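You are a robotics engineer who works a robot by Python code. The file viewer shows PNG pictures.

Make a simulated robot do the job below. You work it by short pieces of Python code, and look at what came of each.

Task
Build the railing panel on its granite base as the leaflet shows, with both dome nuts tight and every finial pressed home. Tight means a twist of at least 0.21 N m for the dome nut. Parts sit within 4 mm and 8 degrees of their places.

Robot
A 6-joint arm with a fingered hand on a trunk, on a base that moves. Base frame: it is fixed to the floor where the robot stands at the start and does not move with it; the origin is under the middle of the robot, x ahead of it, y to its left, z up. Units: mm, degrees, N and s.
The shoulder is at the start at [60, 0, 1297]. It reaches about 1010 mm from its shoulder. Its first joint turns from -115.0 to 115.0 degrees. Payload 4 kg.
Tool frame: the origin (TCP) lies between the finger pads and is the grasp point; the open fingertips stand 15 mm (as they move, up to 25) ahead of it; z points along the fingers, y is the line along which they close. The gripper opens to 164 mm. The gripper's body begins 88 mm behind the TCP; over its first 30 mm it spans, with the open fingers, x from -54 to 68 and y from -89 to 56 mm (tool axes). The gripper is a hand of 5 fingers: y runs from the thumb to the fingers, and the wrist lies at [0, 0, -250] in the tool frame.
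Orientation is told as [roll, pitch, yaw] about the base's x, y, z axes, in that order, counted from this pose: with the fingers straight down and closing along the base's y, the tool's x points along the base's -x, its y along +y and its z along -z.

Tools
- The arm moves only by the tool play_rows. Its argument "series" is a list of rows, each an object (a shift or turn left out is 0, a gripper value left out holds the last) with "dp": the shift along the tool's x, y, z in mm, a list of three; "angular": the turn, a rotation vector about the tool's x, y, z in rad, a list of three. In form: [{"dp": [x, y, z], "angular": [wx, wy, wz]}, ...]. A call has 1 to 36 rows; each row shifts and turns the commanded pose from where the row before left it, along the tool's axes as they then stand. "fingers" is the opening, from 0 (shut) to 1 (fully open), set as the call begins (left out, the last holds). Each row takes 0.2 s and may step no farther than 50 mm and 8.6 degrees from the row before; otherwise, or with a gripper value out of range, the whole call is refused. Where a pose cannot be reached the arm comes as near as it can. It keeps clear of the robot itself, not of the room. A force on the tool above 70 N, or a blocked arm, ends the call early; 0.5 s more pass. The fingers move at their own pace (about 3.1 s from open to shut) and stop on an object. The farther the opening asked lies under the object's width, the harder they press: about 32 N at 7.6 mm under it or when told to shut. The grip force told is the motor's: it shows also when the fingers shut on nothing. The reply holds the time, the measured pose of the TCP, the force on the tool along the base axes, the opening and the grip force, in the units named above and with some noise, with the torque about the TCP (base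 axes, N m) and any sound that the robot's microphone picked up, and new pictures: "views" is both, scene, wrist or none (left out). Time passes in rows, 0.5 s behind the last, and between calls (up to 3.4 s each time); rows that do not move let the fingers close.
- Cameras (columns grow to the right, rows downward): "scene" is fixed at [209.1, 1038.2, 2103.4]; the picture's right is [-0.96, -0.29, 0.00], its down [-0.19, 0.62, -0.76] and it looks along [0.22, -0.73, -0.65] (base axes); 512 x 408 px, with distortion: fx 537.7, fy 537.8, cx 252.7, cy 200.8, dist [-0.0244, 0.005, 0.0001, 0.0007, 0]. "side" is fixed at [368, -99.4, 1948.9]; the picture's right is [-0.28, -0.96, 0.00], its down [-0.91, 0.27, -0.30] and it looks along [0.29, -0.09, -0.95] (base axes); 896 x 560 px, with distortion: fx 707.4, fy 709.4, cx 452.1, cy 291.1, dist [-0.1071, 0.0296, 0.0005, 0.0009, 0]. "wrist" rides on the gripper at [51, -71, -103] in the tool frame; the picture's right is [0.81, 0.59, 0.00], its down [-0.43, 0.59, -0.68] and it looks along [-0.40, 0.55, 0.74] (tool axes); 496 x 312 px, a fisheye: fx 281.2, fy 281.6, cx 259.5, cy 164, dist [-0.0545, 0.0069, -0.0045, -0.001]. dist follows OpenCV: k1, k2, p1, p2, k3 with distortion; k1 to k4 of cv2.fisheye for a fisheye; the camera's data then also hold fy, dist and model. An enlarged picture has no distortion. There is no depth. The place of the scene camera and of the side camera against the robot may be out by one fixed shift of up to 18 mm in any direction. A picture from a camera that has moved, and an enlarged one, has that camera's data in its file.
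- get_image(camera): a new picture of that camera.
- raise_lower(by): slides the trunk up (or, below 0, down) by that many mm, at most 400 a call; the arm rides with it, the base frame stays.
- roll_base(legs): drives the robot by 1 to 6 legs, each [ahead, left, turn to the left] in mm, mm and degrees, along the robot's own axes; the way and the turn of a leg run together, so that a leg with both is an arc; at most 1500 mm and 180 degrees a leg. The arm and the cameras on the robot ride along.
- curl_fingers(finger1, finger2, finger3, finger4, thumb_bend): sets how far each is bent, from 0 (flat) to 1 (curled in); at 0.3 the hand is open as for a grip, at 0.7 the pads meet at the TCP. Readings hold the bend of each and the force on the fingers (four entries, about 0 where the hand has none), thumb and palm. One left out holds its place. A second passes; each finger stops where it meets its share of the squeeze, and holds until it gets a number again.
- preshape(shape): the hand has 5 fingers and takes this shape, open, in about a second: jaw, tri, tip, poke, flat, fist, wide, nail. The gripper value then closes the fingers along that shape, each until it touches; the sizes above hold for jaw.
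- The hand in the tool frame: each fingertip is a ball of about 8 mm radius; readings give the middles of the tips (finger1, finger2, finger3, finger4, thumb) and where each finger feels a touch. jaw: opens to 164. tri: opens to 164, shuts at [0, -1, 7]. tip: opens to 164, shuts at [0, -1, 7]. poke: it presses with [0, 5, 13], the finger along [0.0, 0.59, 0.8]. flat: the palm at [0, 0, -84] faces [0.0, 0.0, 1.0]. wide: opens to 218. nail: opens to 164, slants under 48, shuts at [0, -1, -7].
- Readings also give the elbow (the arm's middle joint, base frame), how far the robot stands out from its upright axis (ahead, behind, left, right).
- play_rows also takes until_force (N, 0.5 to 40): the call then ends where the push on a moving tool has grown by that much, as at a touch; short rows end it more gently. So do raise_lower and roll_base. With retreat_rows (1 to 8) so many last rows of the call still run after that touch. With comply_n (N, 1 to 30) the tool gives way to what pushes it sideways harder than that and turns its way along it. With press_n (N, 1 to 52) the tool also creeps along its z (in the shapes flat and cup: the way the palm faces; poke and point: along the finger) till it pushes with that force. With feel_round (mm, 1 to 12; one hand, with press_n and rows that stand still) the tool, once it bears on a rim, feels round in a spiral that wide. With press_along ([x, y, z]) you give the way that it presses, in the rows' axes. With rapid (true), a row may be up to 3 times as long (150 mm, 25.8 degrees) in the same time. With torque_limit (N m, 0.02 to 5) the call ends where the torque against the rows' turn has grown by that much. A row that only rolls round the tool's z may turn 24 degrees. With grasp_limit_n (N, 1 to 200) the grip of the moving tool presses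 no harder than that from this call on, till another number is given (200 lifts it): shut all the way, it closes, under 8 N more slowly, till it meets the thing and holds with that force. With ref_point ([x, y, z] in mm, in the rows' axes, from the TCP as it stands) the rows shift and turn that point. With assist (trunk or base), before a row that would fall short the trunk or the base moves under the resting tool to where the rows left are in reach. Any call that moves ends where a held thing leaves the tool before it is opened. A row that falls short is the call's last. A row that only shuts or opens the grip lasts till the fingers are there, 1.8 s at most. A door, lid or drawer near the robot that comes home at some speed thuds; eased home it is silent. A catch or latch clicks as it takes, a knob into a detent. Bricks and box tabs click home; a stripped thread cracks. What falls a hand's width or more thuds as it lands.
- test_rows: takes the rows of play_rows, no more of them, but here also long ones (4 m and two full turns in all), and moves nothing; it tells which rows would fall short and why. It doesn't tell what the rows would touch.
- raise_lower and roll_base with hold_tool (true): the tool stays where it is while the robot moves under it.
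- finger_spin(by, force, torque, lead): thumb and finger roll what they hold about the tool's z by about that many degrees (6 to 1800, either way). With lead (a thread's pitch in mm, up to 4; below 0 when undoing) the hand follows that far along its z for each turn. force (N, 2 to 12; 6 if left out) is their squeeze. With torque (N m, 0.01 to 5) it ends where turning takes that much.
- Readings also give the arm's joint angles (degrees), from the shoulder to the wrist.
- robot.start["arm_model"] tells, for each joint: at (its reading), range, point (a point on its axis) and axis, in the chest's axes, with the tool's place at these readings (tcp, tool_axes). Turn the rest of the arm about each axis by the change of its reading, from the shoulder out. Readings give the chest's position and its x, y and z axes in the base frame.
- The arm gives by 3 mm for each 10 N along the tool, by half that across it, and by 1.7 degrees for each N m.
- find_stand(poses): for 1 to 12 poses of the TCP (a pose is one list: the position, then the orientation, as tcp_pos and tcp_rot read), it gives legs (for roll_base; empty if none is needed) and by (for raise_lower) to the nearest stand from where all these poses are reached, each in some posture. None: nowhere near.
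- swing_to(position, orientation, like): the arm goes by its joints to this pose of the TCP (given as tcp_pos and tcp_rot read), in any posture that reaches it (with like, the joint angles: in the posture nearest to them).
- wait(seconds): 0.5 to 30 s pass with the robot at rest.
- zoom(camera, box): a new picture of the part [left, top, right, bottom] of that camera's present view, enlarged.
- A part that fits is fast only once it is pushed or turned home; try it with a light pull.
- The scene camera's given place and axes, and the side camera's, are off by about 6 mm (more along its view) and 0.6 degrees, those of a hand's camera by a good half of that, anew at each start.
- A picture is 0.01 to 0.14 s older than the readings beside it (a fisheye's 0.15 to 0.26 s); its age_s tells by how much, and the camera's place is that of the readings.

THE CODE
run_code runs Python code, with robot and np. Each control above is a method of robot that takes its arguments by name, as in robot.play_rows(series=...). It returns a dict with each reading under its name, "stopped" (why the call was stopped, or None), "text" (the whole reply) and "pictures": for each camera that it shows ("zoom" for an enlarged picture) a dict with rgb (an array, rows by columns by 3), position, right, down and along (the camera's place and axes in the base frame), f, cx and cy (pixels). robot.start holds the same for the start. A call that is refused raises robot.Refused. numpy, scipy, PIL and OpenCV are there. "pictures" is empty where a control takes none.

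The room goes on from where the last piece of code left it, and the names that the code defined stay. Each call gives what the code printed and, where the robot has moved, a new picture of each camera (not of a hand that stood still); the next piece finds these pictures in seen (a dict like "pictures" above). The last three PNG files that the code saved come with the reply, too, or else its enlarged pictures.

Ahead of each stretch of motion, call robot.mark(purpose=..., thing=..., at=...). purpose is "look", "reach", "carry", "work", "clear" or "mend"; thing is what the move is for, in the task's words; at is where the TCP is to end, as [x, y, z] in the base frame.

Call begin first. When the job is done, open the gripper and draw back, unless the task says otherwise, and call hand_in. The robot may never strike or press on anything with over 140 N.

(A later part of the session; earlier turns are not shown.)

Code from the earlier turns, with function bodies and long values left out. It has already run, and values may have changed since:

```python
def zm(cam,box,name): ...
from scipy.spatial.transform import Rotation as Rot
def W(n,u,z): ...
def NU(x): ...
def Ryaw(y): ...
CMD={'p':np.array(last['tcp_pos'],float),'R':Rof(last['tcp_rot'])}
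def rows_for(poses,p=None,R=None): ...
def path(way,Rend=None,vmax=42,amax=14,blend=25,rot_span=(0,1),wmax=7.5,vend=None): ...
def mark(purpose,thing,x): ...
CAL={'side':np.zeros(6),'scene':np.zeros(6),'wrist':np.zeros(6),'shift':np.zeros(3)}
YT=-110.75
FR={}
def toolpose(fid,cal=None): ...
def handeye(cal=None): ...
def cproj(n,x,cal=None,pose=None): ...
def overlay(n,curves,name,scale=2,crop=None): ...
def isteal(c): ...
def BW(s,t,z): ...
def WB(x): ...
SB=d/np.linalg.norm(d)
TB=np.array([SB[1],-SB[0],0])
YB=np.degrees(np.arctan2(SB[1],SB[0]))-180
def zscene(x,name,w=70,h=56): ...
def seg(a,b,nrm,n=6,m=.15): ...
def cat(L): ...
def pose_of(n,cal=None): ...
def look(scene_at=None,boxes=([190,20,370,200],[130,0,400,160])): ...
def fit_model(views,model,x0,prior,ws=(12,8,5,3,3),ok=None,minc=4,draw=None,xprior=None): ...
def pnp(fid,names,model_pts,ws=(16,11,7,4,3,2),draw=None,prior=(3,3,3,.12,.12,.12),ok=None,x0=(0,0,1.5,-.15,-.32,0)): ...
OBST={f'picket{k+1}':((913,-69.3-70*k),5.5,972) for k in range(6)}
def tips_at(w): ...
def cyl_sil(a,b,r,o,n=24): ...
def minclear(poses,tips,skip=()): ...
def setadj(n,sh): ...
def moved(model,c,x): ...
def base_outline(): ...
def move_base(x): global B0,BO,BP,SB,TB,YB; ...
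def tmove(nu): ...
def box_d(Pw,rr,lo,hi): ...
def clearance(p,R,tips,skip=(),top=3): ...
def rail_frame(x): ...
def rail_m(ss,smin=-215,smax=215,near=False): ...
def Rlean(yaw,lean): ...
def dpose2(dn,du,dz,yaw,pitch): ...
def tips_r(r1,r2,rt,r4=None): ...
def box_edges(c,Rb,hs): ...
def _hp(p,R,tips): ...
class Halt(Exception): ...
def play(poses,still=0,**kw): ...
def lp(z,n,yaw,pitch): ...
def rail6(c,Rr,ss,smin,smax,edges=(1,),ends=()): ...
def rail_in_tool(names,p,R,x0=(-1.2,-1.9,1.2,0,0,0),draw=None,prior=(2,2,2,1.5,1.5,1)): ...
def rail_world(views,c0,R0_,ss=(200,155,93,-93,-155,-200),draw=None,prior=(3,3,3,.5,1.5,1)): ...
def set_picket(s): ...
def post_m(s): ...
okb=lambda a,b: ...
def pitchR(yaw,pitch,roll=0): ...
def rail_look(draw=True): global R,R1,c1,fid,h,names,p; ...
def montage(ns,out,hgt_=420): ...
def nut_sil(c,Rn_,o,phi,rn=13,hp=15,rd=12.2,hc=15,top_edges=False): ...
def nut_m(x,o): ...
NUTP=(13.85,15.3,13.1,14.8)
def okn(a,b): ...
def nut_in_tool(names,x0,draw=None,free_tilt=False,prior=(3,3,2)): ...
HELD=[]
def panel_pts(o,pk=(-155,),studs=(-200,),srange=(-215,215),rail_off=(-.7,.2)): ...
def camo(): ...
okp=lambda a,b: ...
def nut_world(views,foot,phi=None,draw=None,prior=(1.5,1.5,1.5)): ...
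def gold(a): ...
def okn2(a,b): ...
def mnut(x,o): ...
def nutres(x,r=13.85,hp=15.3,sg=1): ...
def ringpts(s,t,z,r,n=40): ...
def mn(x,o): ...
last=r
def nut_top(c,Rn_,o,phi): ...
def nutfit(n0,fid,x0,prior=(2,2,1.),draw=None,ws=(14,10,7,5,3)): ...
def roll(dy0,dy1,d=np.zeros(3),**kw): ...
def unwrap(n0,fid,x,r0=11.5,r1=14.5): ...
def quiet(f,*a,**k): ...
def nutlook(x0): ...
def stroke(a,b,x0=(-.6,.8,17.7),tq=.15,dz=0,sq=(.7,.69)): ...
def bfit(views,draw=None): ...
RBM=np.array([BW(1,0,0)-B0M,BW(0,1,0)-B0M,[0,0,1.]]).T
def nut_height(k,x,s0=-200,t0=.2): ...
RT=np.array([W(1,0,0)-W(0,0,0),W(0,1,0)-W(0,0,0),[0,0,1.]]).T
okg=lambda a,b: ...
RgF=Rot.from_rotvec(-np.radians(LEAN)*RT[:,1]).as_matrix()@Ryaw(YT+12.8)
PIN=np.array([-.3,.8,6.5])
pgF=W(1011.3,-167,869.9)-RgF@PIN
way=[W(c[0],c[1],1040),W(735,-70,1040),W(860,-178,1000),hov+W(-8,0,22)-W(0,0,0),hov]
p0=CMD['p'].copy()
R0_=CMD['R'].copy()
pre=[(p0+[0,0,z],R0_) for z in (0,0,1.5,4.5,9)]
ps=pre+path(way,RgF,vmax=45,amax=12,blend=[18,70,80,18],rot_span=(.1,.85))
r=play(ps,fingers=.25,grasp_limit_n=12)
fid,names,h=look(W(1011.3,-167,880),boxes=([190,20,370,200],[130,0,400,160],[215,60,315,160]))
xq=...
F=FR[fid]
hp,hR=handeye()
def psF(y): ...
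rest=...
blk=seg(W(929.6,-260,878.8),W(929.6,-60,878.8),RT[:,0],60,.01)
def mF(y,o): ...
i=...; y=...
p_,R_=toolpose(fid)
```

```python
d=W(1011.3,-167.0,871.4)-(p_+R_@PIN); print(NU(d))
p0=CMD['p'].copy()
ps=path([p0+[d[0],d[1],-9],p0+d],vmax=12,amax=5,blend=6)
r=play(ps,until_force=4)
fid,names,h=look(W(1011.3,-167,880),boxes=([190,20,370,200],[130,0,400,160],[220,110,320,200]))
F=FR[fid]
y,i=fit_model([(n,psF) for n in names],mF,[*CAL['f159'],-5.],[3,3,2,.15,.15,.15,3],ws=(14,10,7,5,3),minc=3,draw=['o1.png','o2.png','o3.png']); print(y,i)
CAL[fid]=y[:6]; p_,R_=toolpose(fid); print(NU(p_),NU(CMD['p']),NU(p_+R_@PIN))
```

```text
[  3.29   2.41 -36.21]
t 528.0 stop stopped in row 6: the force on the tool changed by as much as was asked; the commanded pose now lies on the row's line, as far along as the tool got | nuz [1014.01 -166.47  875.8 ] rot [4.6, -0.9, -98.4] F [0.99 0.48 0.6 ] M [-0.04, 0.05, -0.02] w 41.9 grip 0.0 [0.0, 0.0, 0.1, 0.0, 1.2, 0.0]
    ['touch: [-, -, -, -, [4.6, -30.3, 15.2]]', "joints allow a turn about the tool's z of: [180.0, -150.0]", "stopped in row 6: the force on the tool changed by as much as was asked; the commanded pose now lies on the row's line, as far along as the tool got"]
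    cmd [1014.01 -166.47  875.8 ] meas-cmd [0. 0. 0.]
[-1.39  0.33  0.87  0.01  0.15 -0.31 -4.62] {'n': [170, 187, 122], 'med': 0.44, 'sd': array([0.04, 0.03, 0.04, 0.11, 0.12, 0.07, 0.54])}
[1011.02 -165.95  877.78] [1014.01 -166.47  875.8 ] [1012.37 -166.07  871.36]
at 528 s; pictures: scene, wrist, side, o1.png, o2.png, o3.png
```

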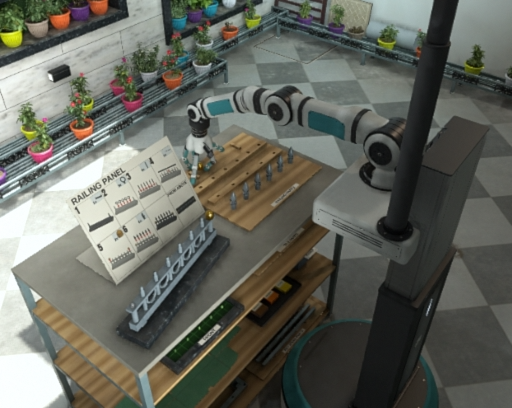

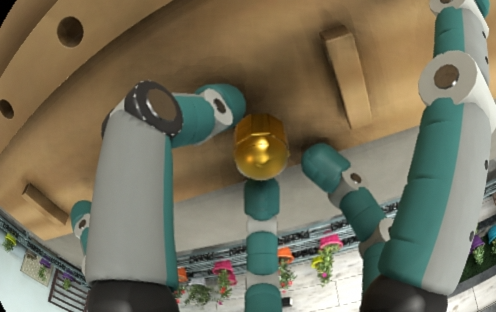

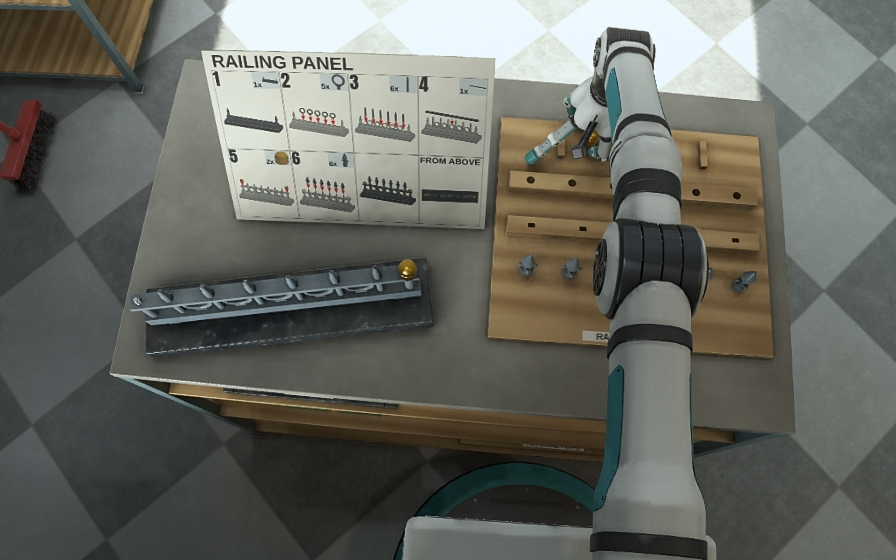

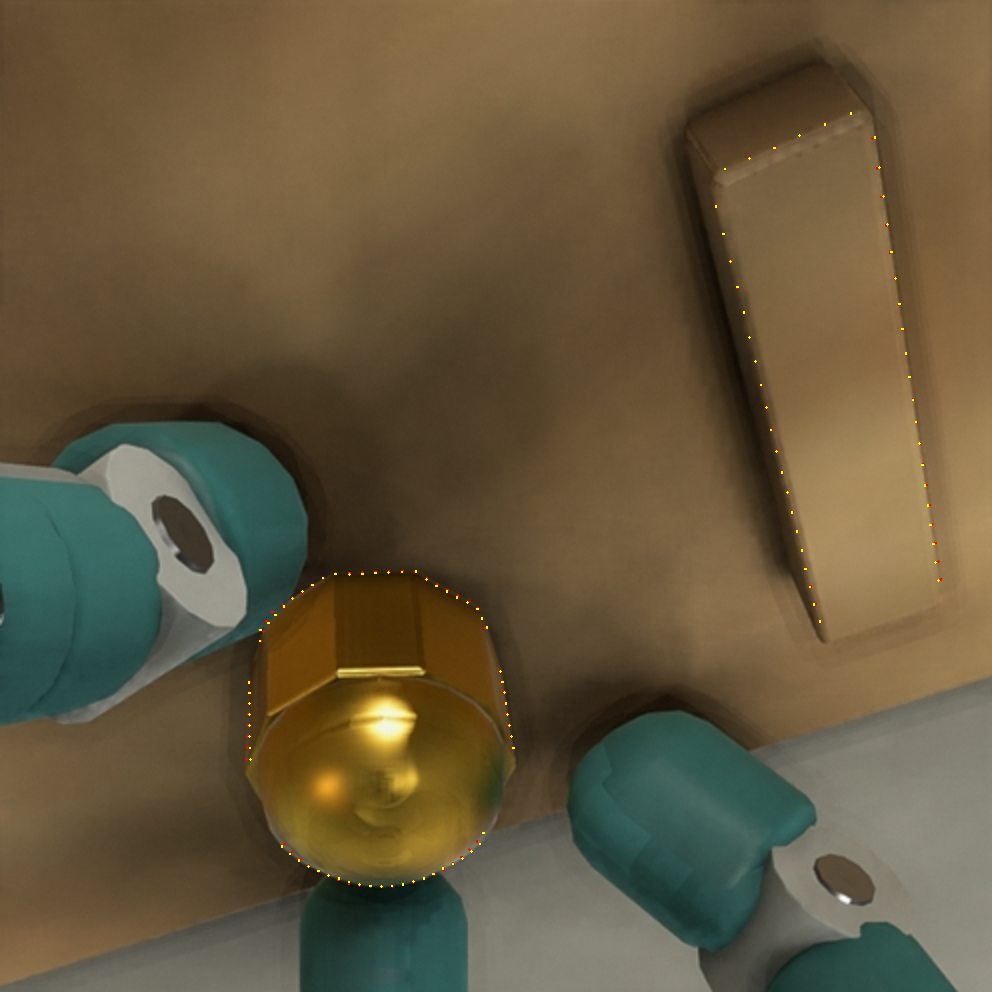

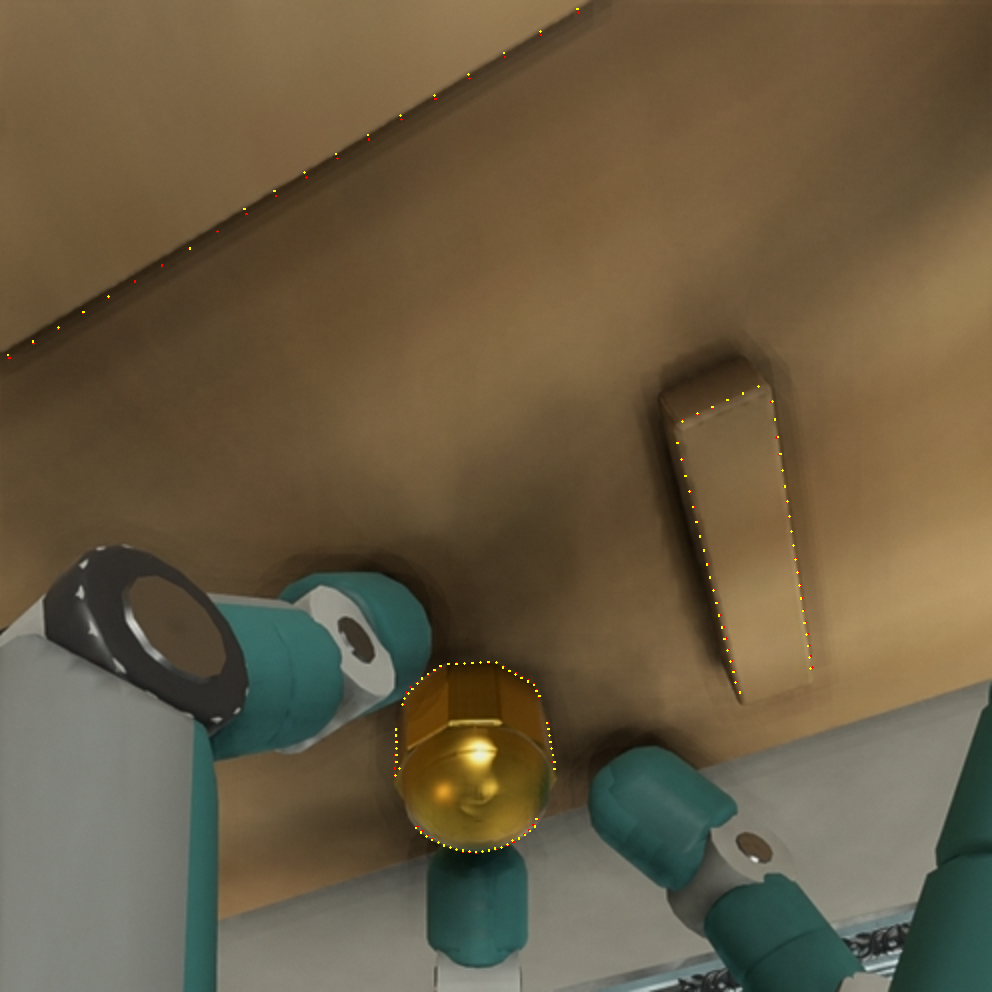

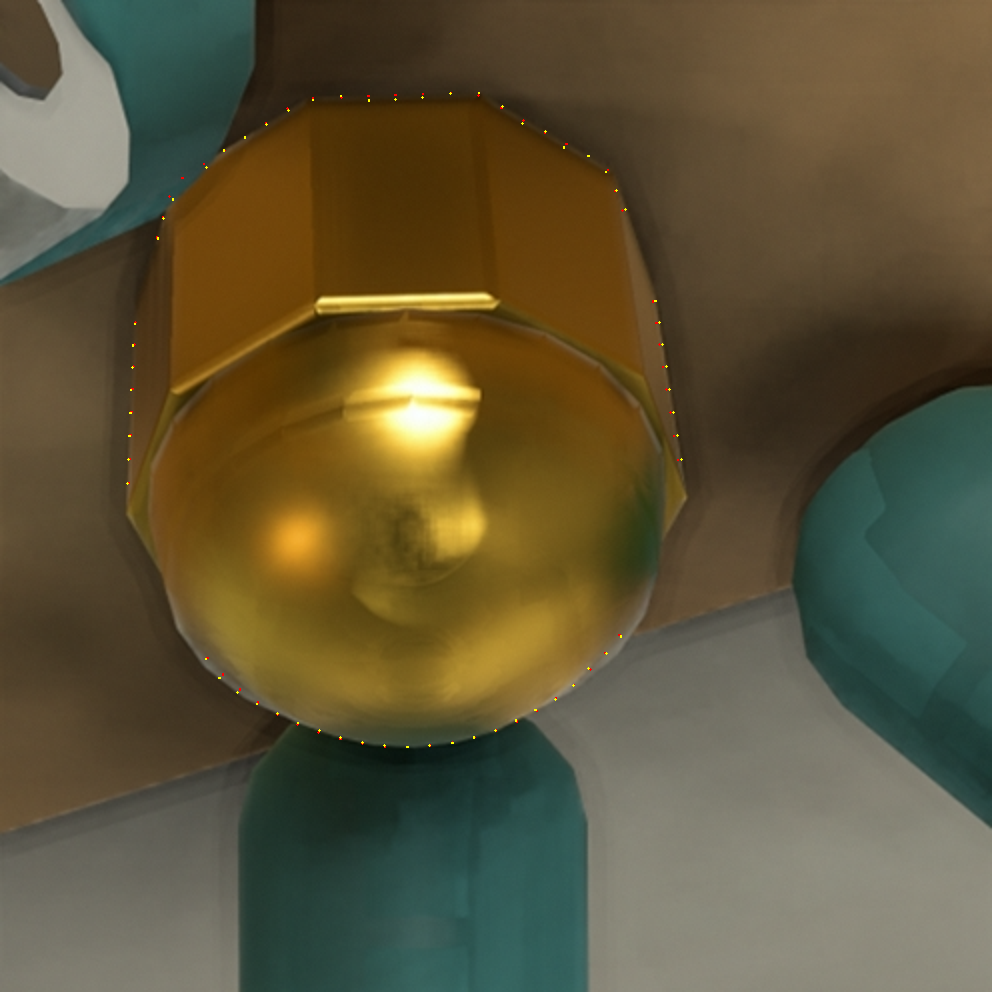

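```python
p0=CMD['p'].copy(); d=W(-.9,-.8,.9)-W(0,0,0)
r=play([(p0+d,CMD['R'])],still=4,fingers=0,grasp_limit_n=12); print(r['fingertips'],r['touch'])
fid,names,h=look(None,boxes=([220,110,320,200],))
CAL[fid]=CAL['f160'].copy(); p_,R_=toolpose(fid)
def nutfit6(n0,fid,x0,prior=(2,2,1.,3),draw=None,ws=(12,8,5,3),okk=lambda a,b:(a[...,0]>1.25*a[...,2])):
    p_,R_=toolpose(fid); best=None
    def m(x,o): return nut_sil(p_+R_@x[:3],R_@Rot.from_rotvec(np.radians([x[4],x[5],0])).as_matrix()@np.diag([1,-1,-1.]),o,x[3],*NUTP)
    pr=[*prior[:3],8,prior[3],prior[3]]
    for dx in ((0,0),(1,0.7),(-1,-.7),(.7,-1),(-.7,1)):
        x,i=fit_model([n0],m,np.array(x0)+[dx[0],dx[1],0,0,0,0],pr,ws=ws,ok=okk,minc=3,xprior=x0); sc=sum(i['n'])/(i['med']+.3)
        if best is None or sc>best[0]: best=(sc,x)
    x,i=fit_model([n0],m,best[1],pr,ws=(3,3),ok=okk,minc=3,draw=draw,xprior=x0); print('nut in tool',x,i); return x
print(R_.T@(W(1011.25,-167,859.7)-p_), Rot.from_matrix(R_.T@Ryaw(-98.0)).as_rotvec(degrees=True))
tl=Rot.from_matrix(R_.T@Ryaw(-98.4)).as_rotvec(degrees=True)
xn=nutfit6(names[0],fid,[-.3,0,18.5,0,tl[0],tl[1]],draw=['nA.png'])
```

```text
t 530.2 stop None | nuz [1012.57 -165.2   877.6 ] rot [4.7, -0.9, -98.4] F [0.66 0.25 0.4 ] M [-0.01, -0.01, -0.03] w 23.4 grip 11.8 [0.0, 5.8, 7.4, 0.0, 10.8, 0.0]
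    ['mean force: [0.01, -0.12, 0.24]', 'touch: [-, [7.5, 9.9, 6.0], [-7.0, 10.6, 5.4], -, [-1.2, -14.0, 5.8]]', "joints allow a turn about the tool's z of: [180.0, -150.0]"]
    cmd [1013.11 -167.27  876.7 ] meas-cmd [-0.54  2.07  0.9 ]
[[99.1, -31.5, 0.5], [10.5, 13.3, 5.5], [-11.2, 14.8, 5.2], [-100.2, -32.7, 0.8], [-0.6, -19.3, 5.8]] [None, [7.5, 9.9, 6.0], [-7.0, 10.6, 5.4], None, [-1.2, -14.0, 5.8]]
[-1.88 -0.95 19.89] [ 4.47  0.96 -0.71]
nut in tool [ 0.35 -1.04 18.28  3.34  1.85  0.54] {'n': [41], 'med': 0.31, 'sd': array([0.07, 0.13, 0.27, 0.86, 0.89, 0.67])}
at 530 s; pictures: scene, wrist, side, w161_0.png, nA.png
```

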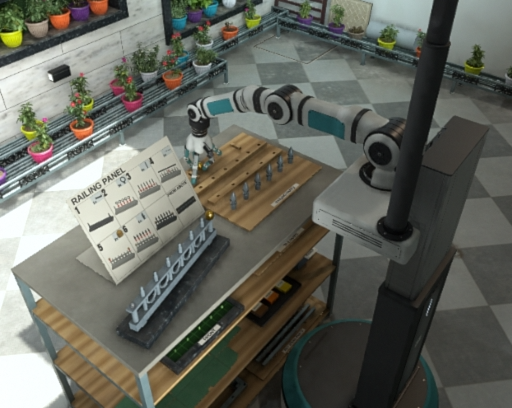

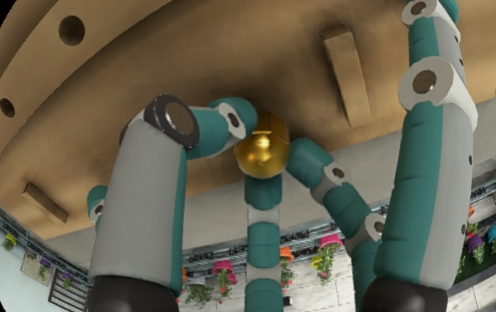

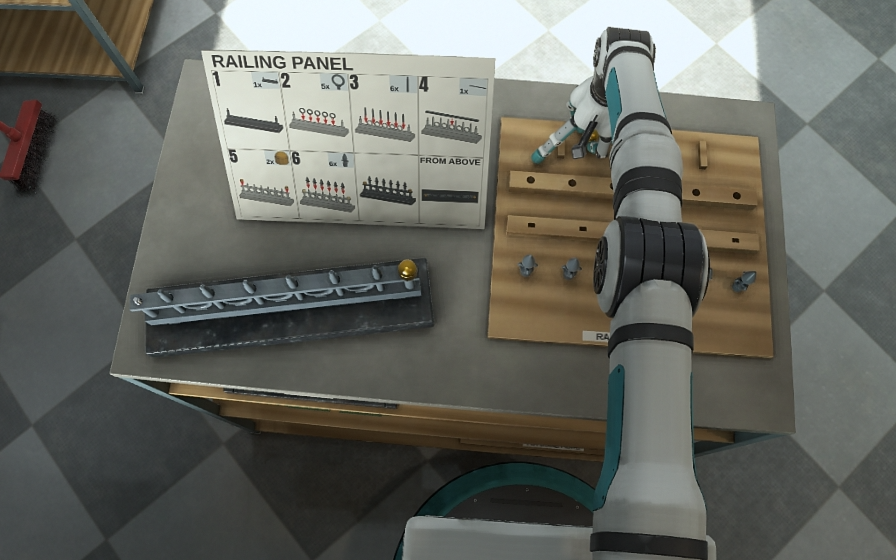

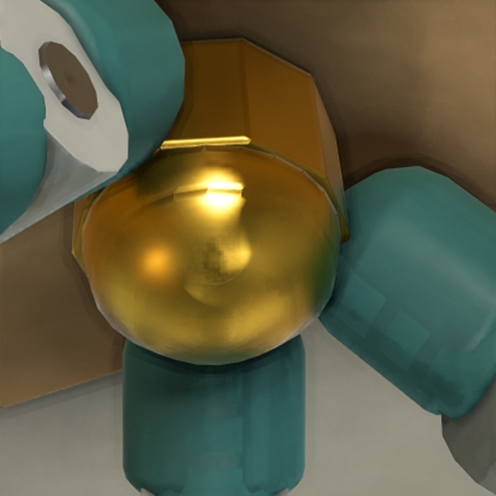

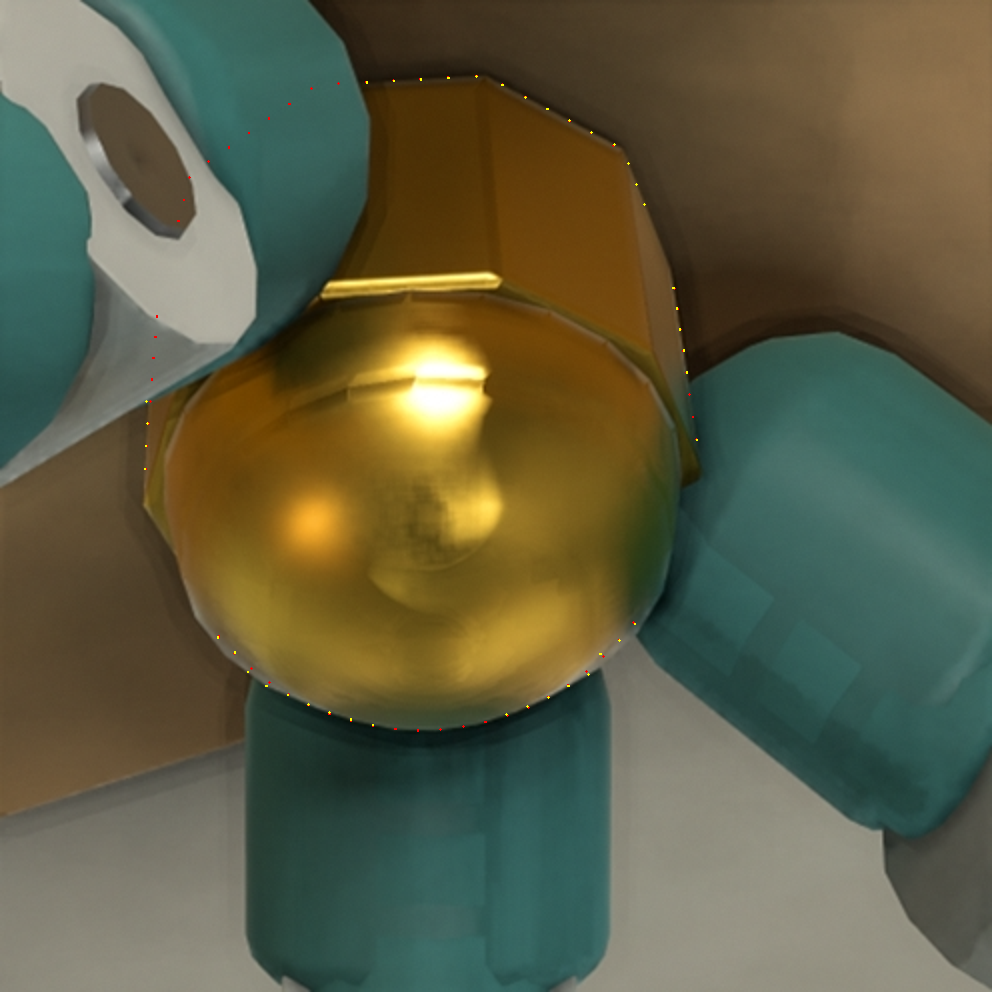

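```python
NT=np.array([0,-.6,18.8])
OBST.pop('nutF',None); HELD.clear(); HELD+= [((0,0,12),14),((0,0,3),13.5)]
RL=Rot.from_euler('z',YB+1.5-(YT+12.8),degrees=True).as_matrix()@RgF
tgt=BW(200,-.35,68.6+7)-RL@NT
c=NU(CMD['p'])
way=[W(c[0]-4,c[1],925),W(860,-165,1020),W(705,-70,1055),W(650,330,1055),tgt+[0,0,36],tgt]
ps=path(way,RL,vmax=48,amax=11,blend=[22,70,90,60,22],vend=7)
print(len(ps),minclear(ps[2:],tips_r(94,21,21),skip=('postL',)),minclear(ps[2:],tips_r(110,21,21),skip=('postL',)))
print([ (k,)+tuple(clearance(p,R,tips_r(100,21,21),top=1)[0]) for k,(p,R) in enumerate(ps)])
print(robot.test_rows(series=rows_for(ps))['text'])
```

```text
27 (16.9, 'set93', 24) (17.3, 'set155', 20)
[(0, 'leaflet', 116.4), (1, 'leaflet', 115.9), (2, 'leaflet', 100.7), (3, 'leaflet', 80.4), (4, 'leaflet', 74.4), (5, 'fin1d', 88.5), (6, 'fin1d', 77.4), (7, 'fin1d', 83.8), (8, 'fin2d', 83.8), (9, 'fin1d', 90.6), (10, 'nutR', 75.6), (11, 'nutR', 61.6), (12, 'nutR', 53.6), (13, 'nutR', 31.3), (14, 'set-155', 30.5), (15, 'set-155', 31.7), (16, 'set-93', 25.7), (17, 'set-31', 24.4), (18, 'set31', 27.5), (19, 'set31', 26.3), (20, 'set93', 19.4), (21, 'set155', 19.7), (22, 'set155', 17.3), (23, 'set155', 26.7), (24, 'set93', 22.2), (25, 'postL', 16.1), (26, 'postL', 11.4)]
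every row is in reach
fingertips at the last pose, as now bent (base frame): [[755.0, 360.0, 1011.0], [787.0, 266.0, 1009.0], [785.0, 245.0, 1010.0], [724.0, 164.0, 1013.0], [753.0, 260.0, 1007.0]]
at 530 s; pictures: scene, wrist, side
```

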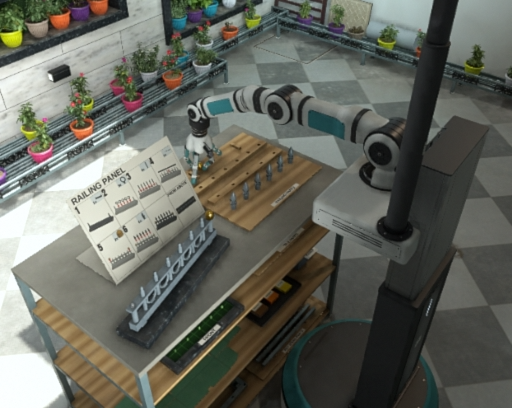

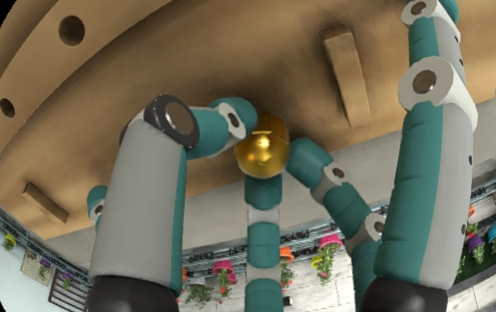

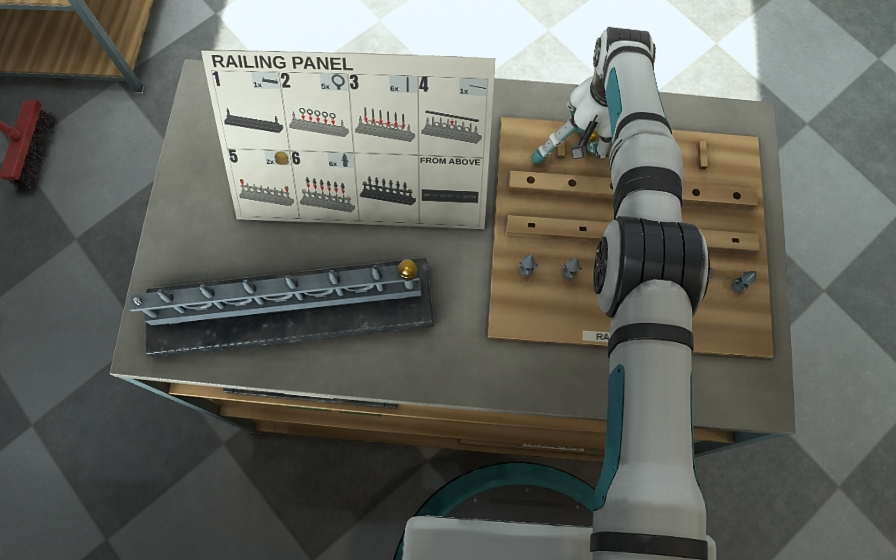

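```python
mark('carry','dome nut',tgt+[0,0,-16])
r=play(ps); print(r['fingertips'],r['touch'],r['joint angles'])
fid,names,h=look(None,boxes=([190,20,370,200],[60,20,330,220],[220,110,320,200]))
zscene(BW(200,0,75),'hA',50,40); zm('side',[105,265,175,320],'sA'); setadj('sA',(.38,.67))
p_,R_=toolpose(fid); print(WB(p_),WB(CMD['p']))
```

```text
t 536.6 stop None | nuz [ 631.83  513.22 1013.  ] rot [4.7, -0.9, -98.4] F [-0.76  0.03 -0.9 ] M [0.03, 0.02, 0.03] w 23.3 grip 12.1 [0.1, 6.2, 7.5, 0.0, 9.9, 0.1]
    ['touch: [-, [8.4, 10.1, 5.6], [-6.6, 11.5, 6.2], -, [-1.3, -13.9, 5.4]]', "joints allow a turn about the tool's z of: [120.0, -220.0]"]
    cmd [ 630.19  510.21 1011.4 ] meas-cmd [1.64 3.   1.6 ]
[[90.1, -28.9, 4.6], [10.5, 13.3, 5.5], [-11.2, 14.8, 5.2], [-100.2, -32.7, 0.8], [-0.6, -19.3, 5.8]] [None, [8.4, 10.1, 5.6], [-6.6, 11.5, 6.2], None, [-1.3, -13.9, 5.4]] [-61.5, 71.0, 0.0, 40.1, -4.4, 66.4, 51.1]
[203.63   0.85  96.53] [200.3   -1.2   94.39]
at 537 s; pictures: scene, wrist, side, w162_2.png, hA.png, sA.png
```

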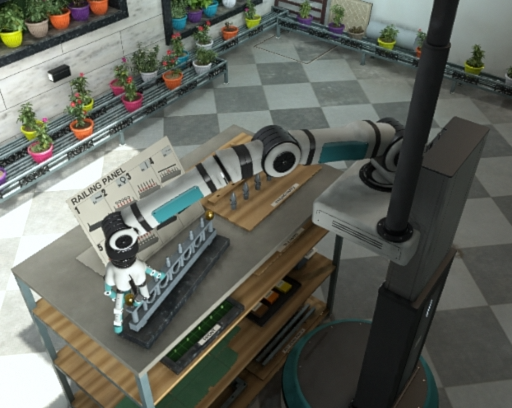

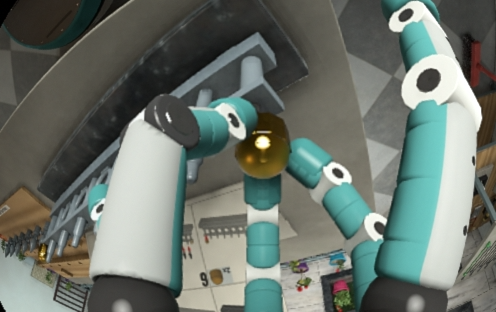

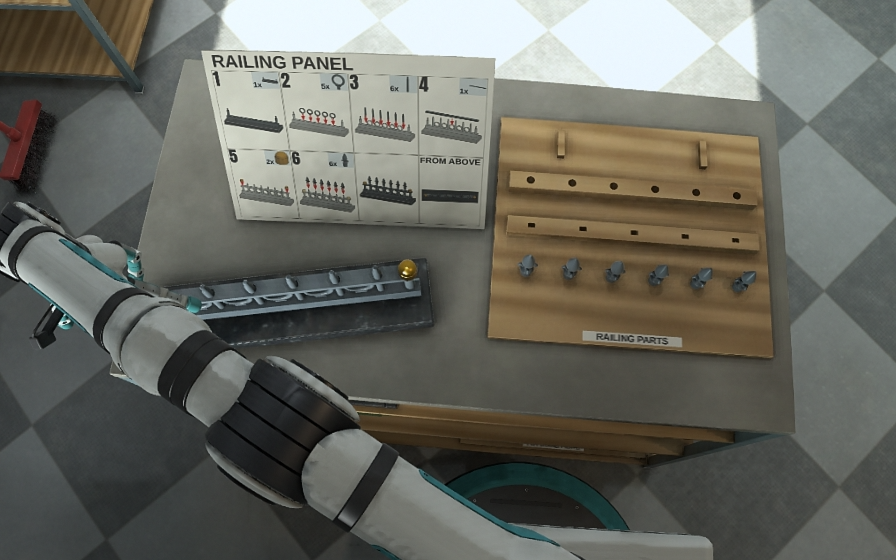

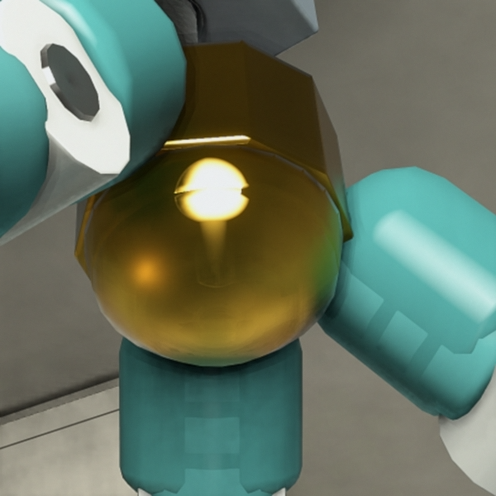

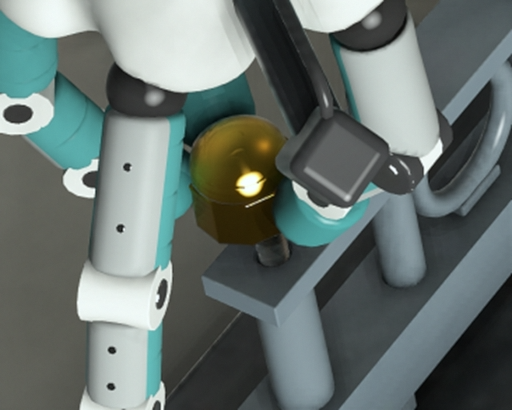

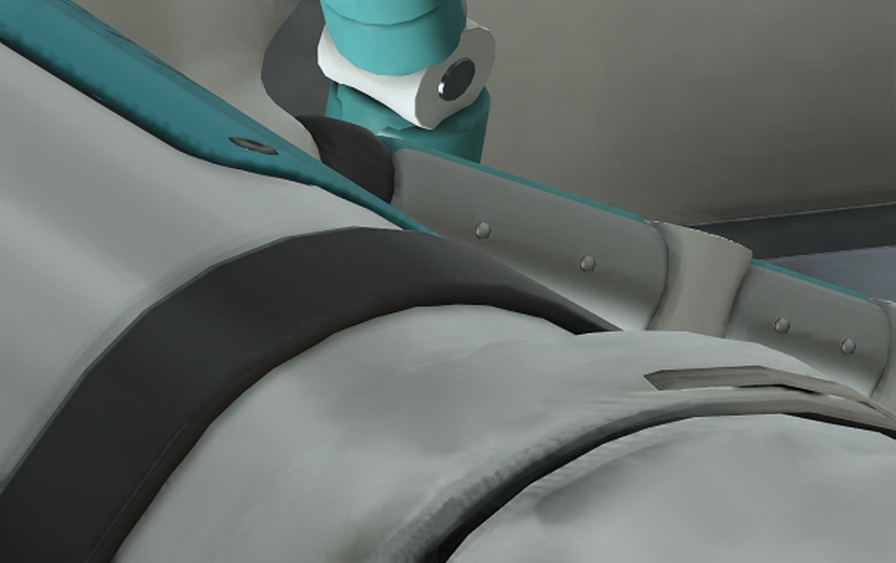

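```python
def left_pts(o):
    ds,dt=-.7,.2; L=[seg(BW(150,-12+dt,57),BW(214,-12+dt,57),-TB,30,.01),seg(BW(215+ds,-12+dt,57),BW(215+ds,12+dt,57),SB,14,.08),
       cyl_sil(BW(200,-.35,10),BW(200,-.35,45),8,o,n=16),cyl_sil(BW(155,0,8),BW(155,0,45),5.95,o,n=12),cyl_sil(BW(200,-.35,58),BW(200,-.35,64),4,o,n=6),
       seg(BW(60,-53.5,-38.5),BW(225,-53.5,-38.5),-TB,50,.01),seg(BW(229,-50,-38.5),BW(229,50,-38.5),SB,30,.02),
       seg(BW(100,-12,0),BW(215,-12,0),-TB,40,.01),seg(BW(215,-12,0),BW(215,12,0),SB,12,.05)]
    return cat(L)
p_,R_=pnp(fid,names[:2],left_pts(pose_of(names[0])[0]),x0=(0,0,0,-.1,-.1,0),ok=okp,draw=['p0.png','p1.png'])
xn=nutfit6(names[2],fid,[.3,-1,18.5,3,3,.7])
foot=WB(p_+R_@xn[:3]); print(WB(p_),'foot',foot)
ax=RBM.T@(R_@Rot.from_rotvec(np.radians([xn[4],xn[5],0])).as_matrix()@np.array([0,0,-1.])); print('axis',np.degrees(ax[:2]))
curL=[np.vstack([ringpts(200,-.35,z,4) for z in (57,68.6)]),ringpts(200,-.35,57,5.5)]
Rn_=R_@Rot.from_rotvec(np.radians([xn[4],xn[5],0])).as_matrix()@np.diag([1,-1,-1.])
overlay('hA',[cproj('hA',c)[0] for c in curL]+[cproj('hA',nut_sil(p_+R_@xn[:3],Rn_,pose_of('hA')[0],xn[3],*NUTP)[0])[0]],'o3.png',scale=2)
```

```text
f162 pnp d [ 2.8  -0.76 -3.86] [-0.18 -0.14 -0.03] [105, 173] 0.17 [0.24 0.2  0.47]
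nut in tool [ 0.14 -0.25 18.93  5.14  2.67  1.3 ] {'n': [35], 'med': 0.7, 'sd': array([0.09, 0.19, 0.39, 1.35, 1.32, 0.98])}
[202.36   3.46  92.68] foot [202.19   4.8   73.79]
axis [-0.31 -2.12]
at 537 s; pictures: p0.png, p1.png, o3.png
```

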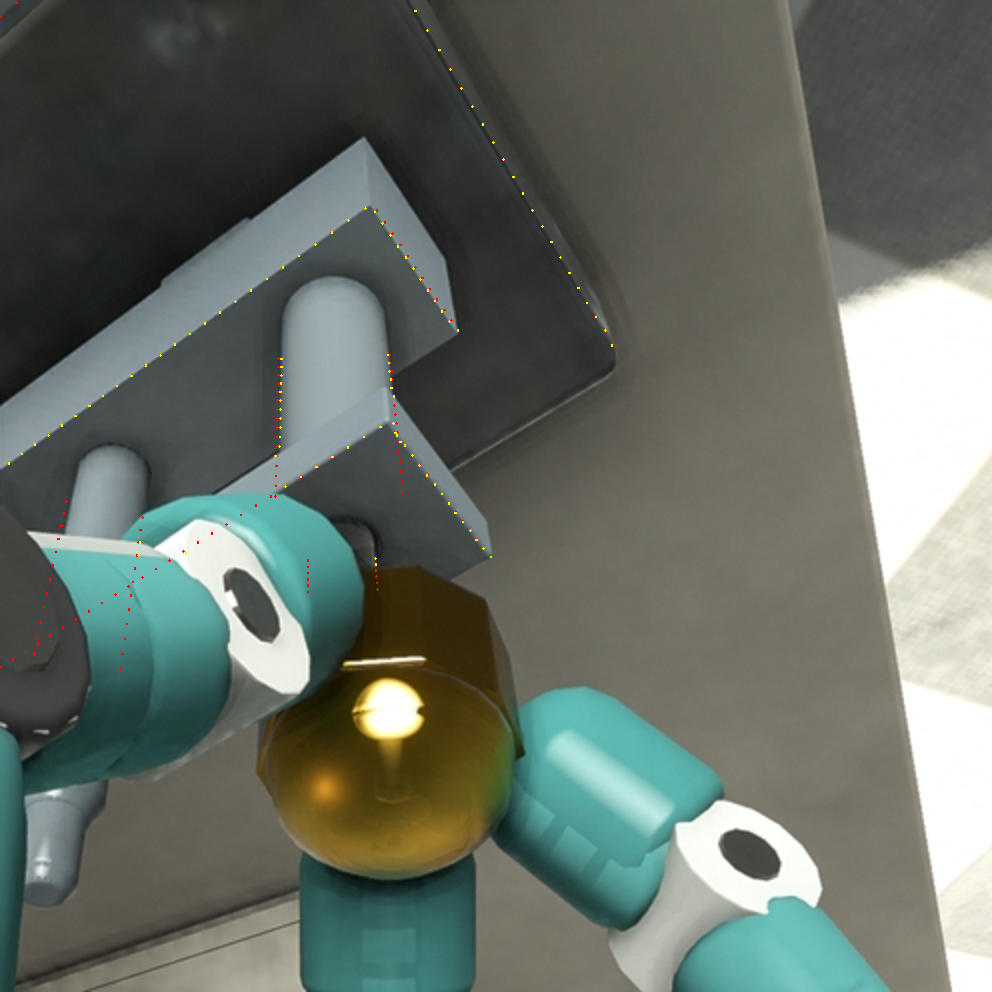

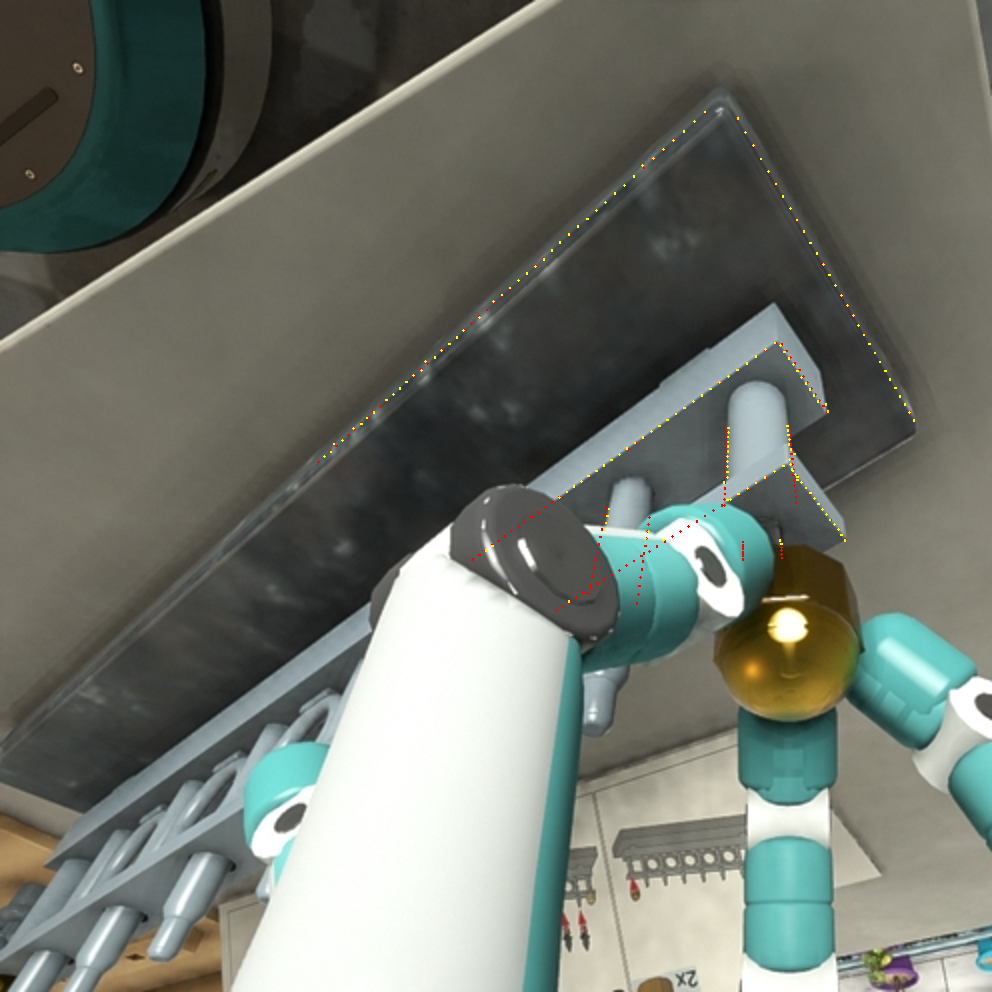

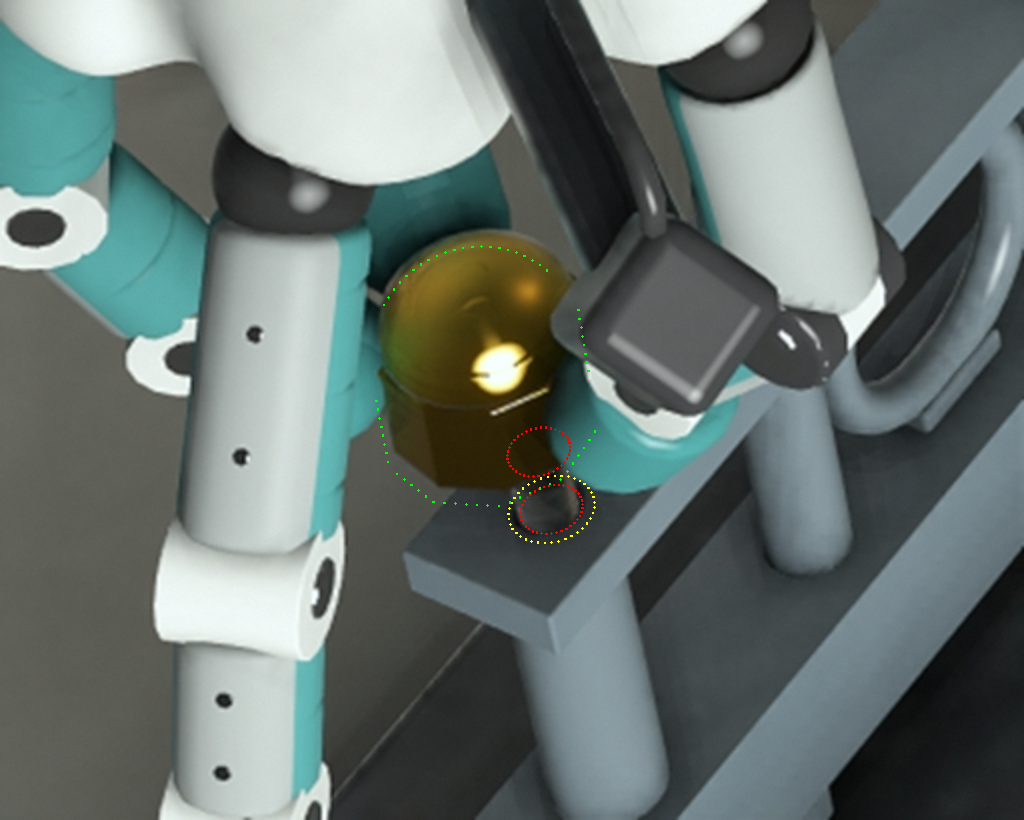

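```python
NT=np.array([.2,-.6,18.6])
RL2=Rot.from_rotvec(np.radians(1.5)*RT[:,1]).as_matrix()@RL
d=-3.1*SB-2.9*TB+np.array([0,0,-6.]); d=d+(RL@NT-RL2@NT)
r=play(path([CMD['p']+d],RL2,vmax=6,amax=3),still=1)
fid,names,h=look(None,boxes=([190,20,370,200],[60,20,330,220],[220,110,320,200]))
zscene(BW(200,0,75),'hA',50,40)
def joint_fit(fid,names,hname,model,x0,held,draw=None,hshift=(0,0,0)):
    F=FR[fid]; hp,hR=handeye()
    def tp(y): return F['p']+y[:3],Rot.from_rotvec(np.radians(y[3:6])).as_matrix()@F['R']
    def ps(y): p,R=tp(y); return p+R@hp,R@hR
    oh=pose_of(hname)[0]
    def m(y,o):
        if np.linalg.norm(o-oh)<1: P,Nn=held(*tp(y),o); return np.vstack([P]*2)+np.array(hshift),np.vstack([Nn]*2)
        return model
    y,i=fit_model([(n,ps) for n in names]+[hname],m,x0,[3,3,2,.12,.12,.12],ws=(12,9,6,4,3),minc=3,ok=lambda a,b:~isteal(a),draw=draw)
    CAL[fid]=y; print('joint',NU(y[:3]),y[3:],i); return toolpose(fid)
held=lambda p,R,o:nut_sil(p+R@NT,R@Rot.from_rotvec(np.radians([2.7,1.,0])).as_matrix()@np.diag([1,-1,-1.]),o,4,*NUTP)
p_,R_=joint_fit(fid,names[:2],'hA',left_pts(pose_of(names[0])[0]),[0,0,-.5,-.15,-.12,0],held,draw=['p0.png','p1.png','p2.png'],hshift=.4*TB)
print(WB(p_),'foot',WB(p_+R_@NT),'reading',WB(np.array(last['tcp_pos'])))
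```

```text
t 537.7 stop None | nuz [ 628.67  507.97 1007.9 ] rot [2.9, -0.4, -98.9] F [-0.28 -0.96 -1.3 ] M [-0.01, 0.0, -0.02] w 23.3 grip 12.4 [0.1, 6.2, 7.5, 0.0, 9.9, 0.0]
    ['touch: [-, [8.0, 10.2, 6.3], [-6.7, 10.9, 5.7], -, [-0.9, -13.8, 5.6]]', "joints allow a turn about the tool's z of: [120.0, -220.0]"]
    cmd [ 628.41  506.63 1005.41] meas-cmd [0.27 1.34 2.49]
joint [-0.42  0.1   2.11] [-0.7  -0.12 -0.1 ] {'n': [132, 187, 108], 'med': 0.5, 'sd': array([0.17, 0.19, 0.28, 0.08, 0.06, 0.07])}
[199.84  -3.58  93.9 ] foot [199.67  -3.14  75.3 ] reading [198.38  -3.11  90.89]
at 538 s; pictures: scene, wrist, side, p0.png, p1.png, p2.png
```

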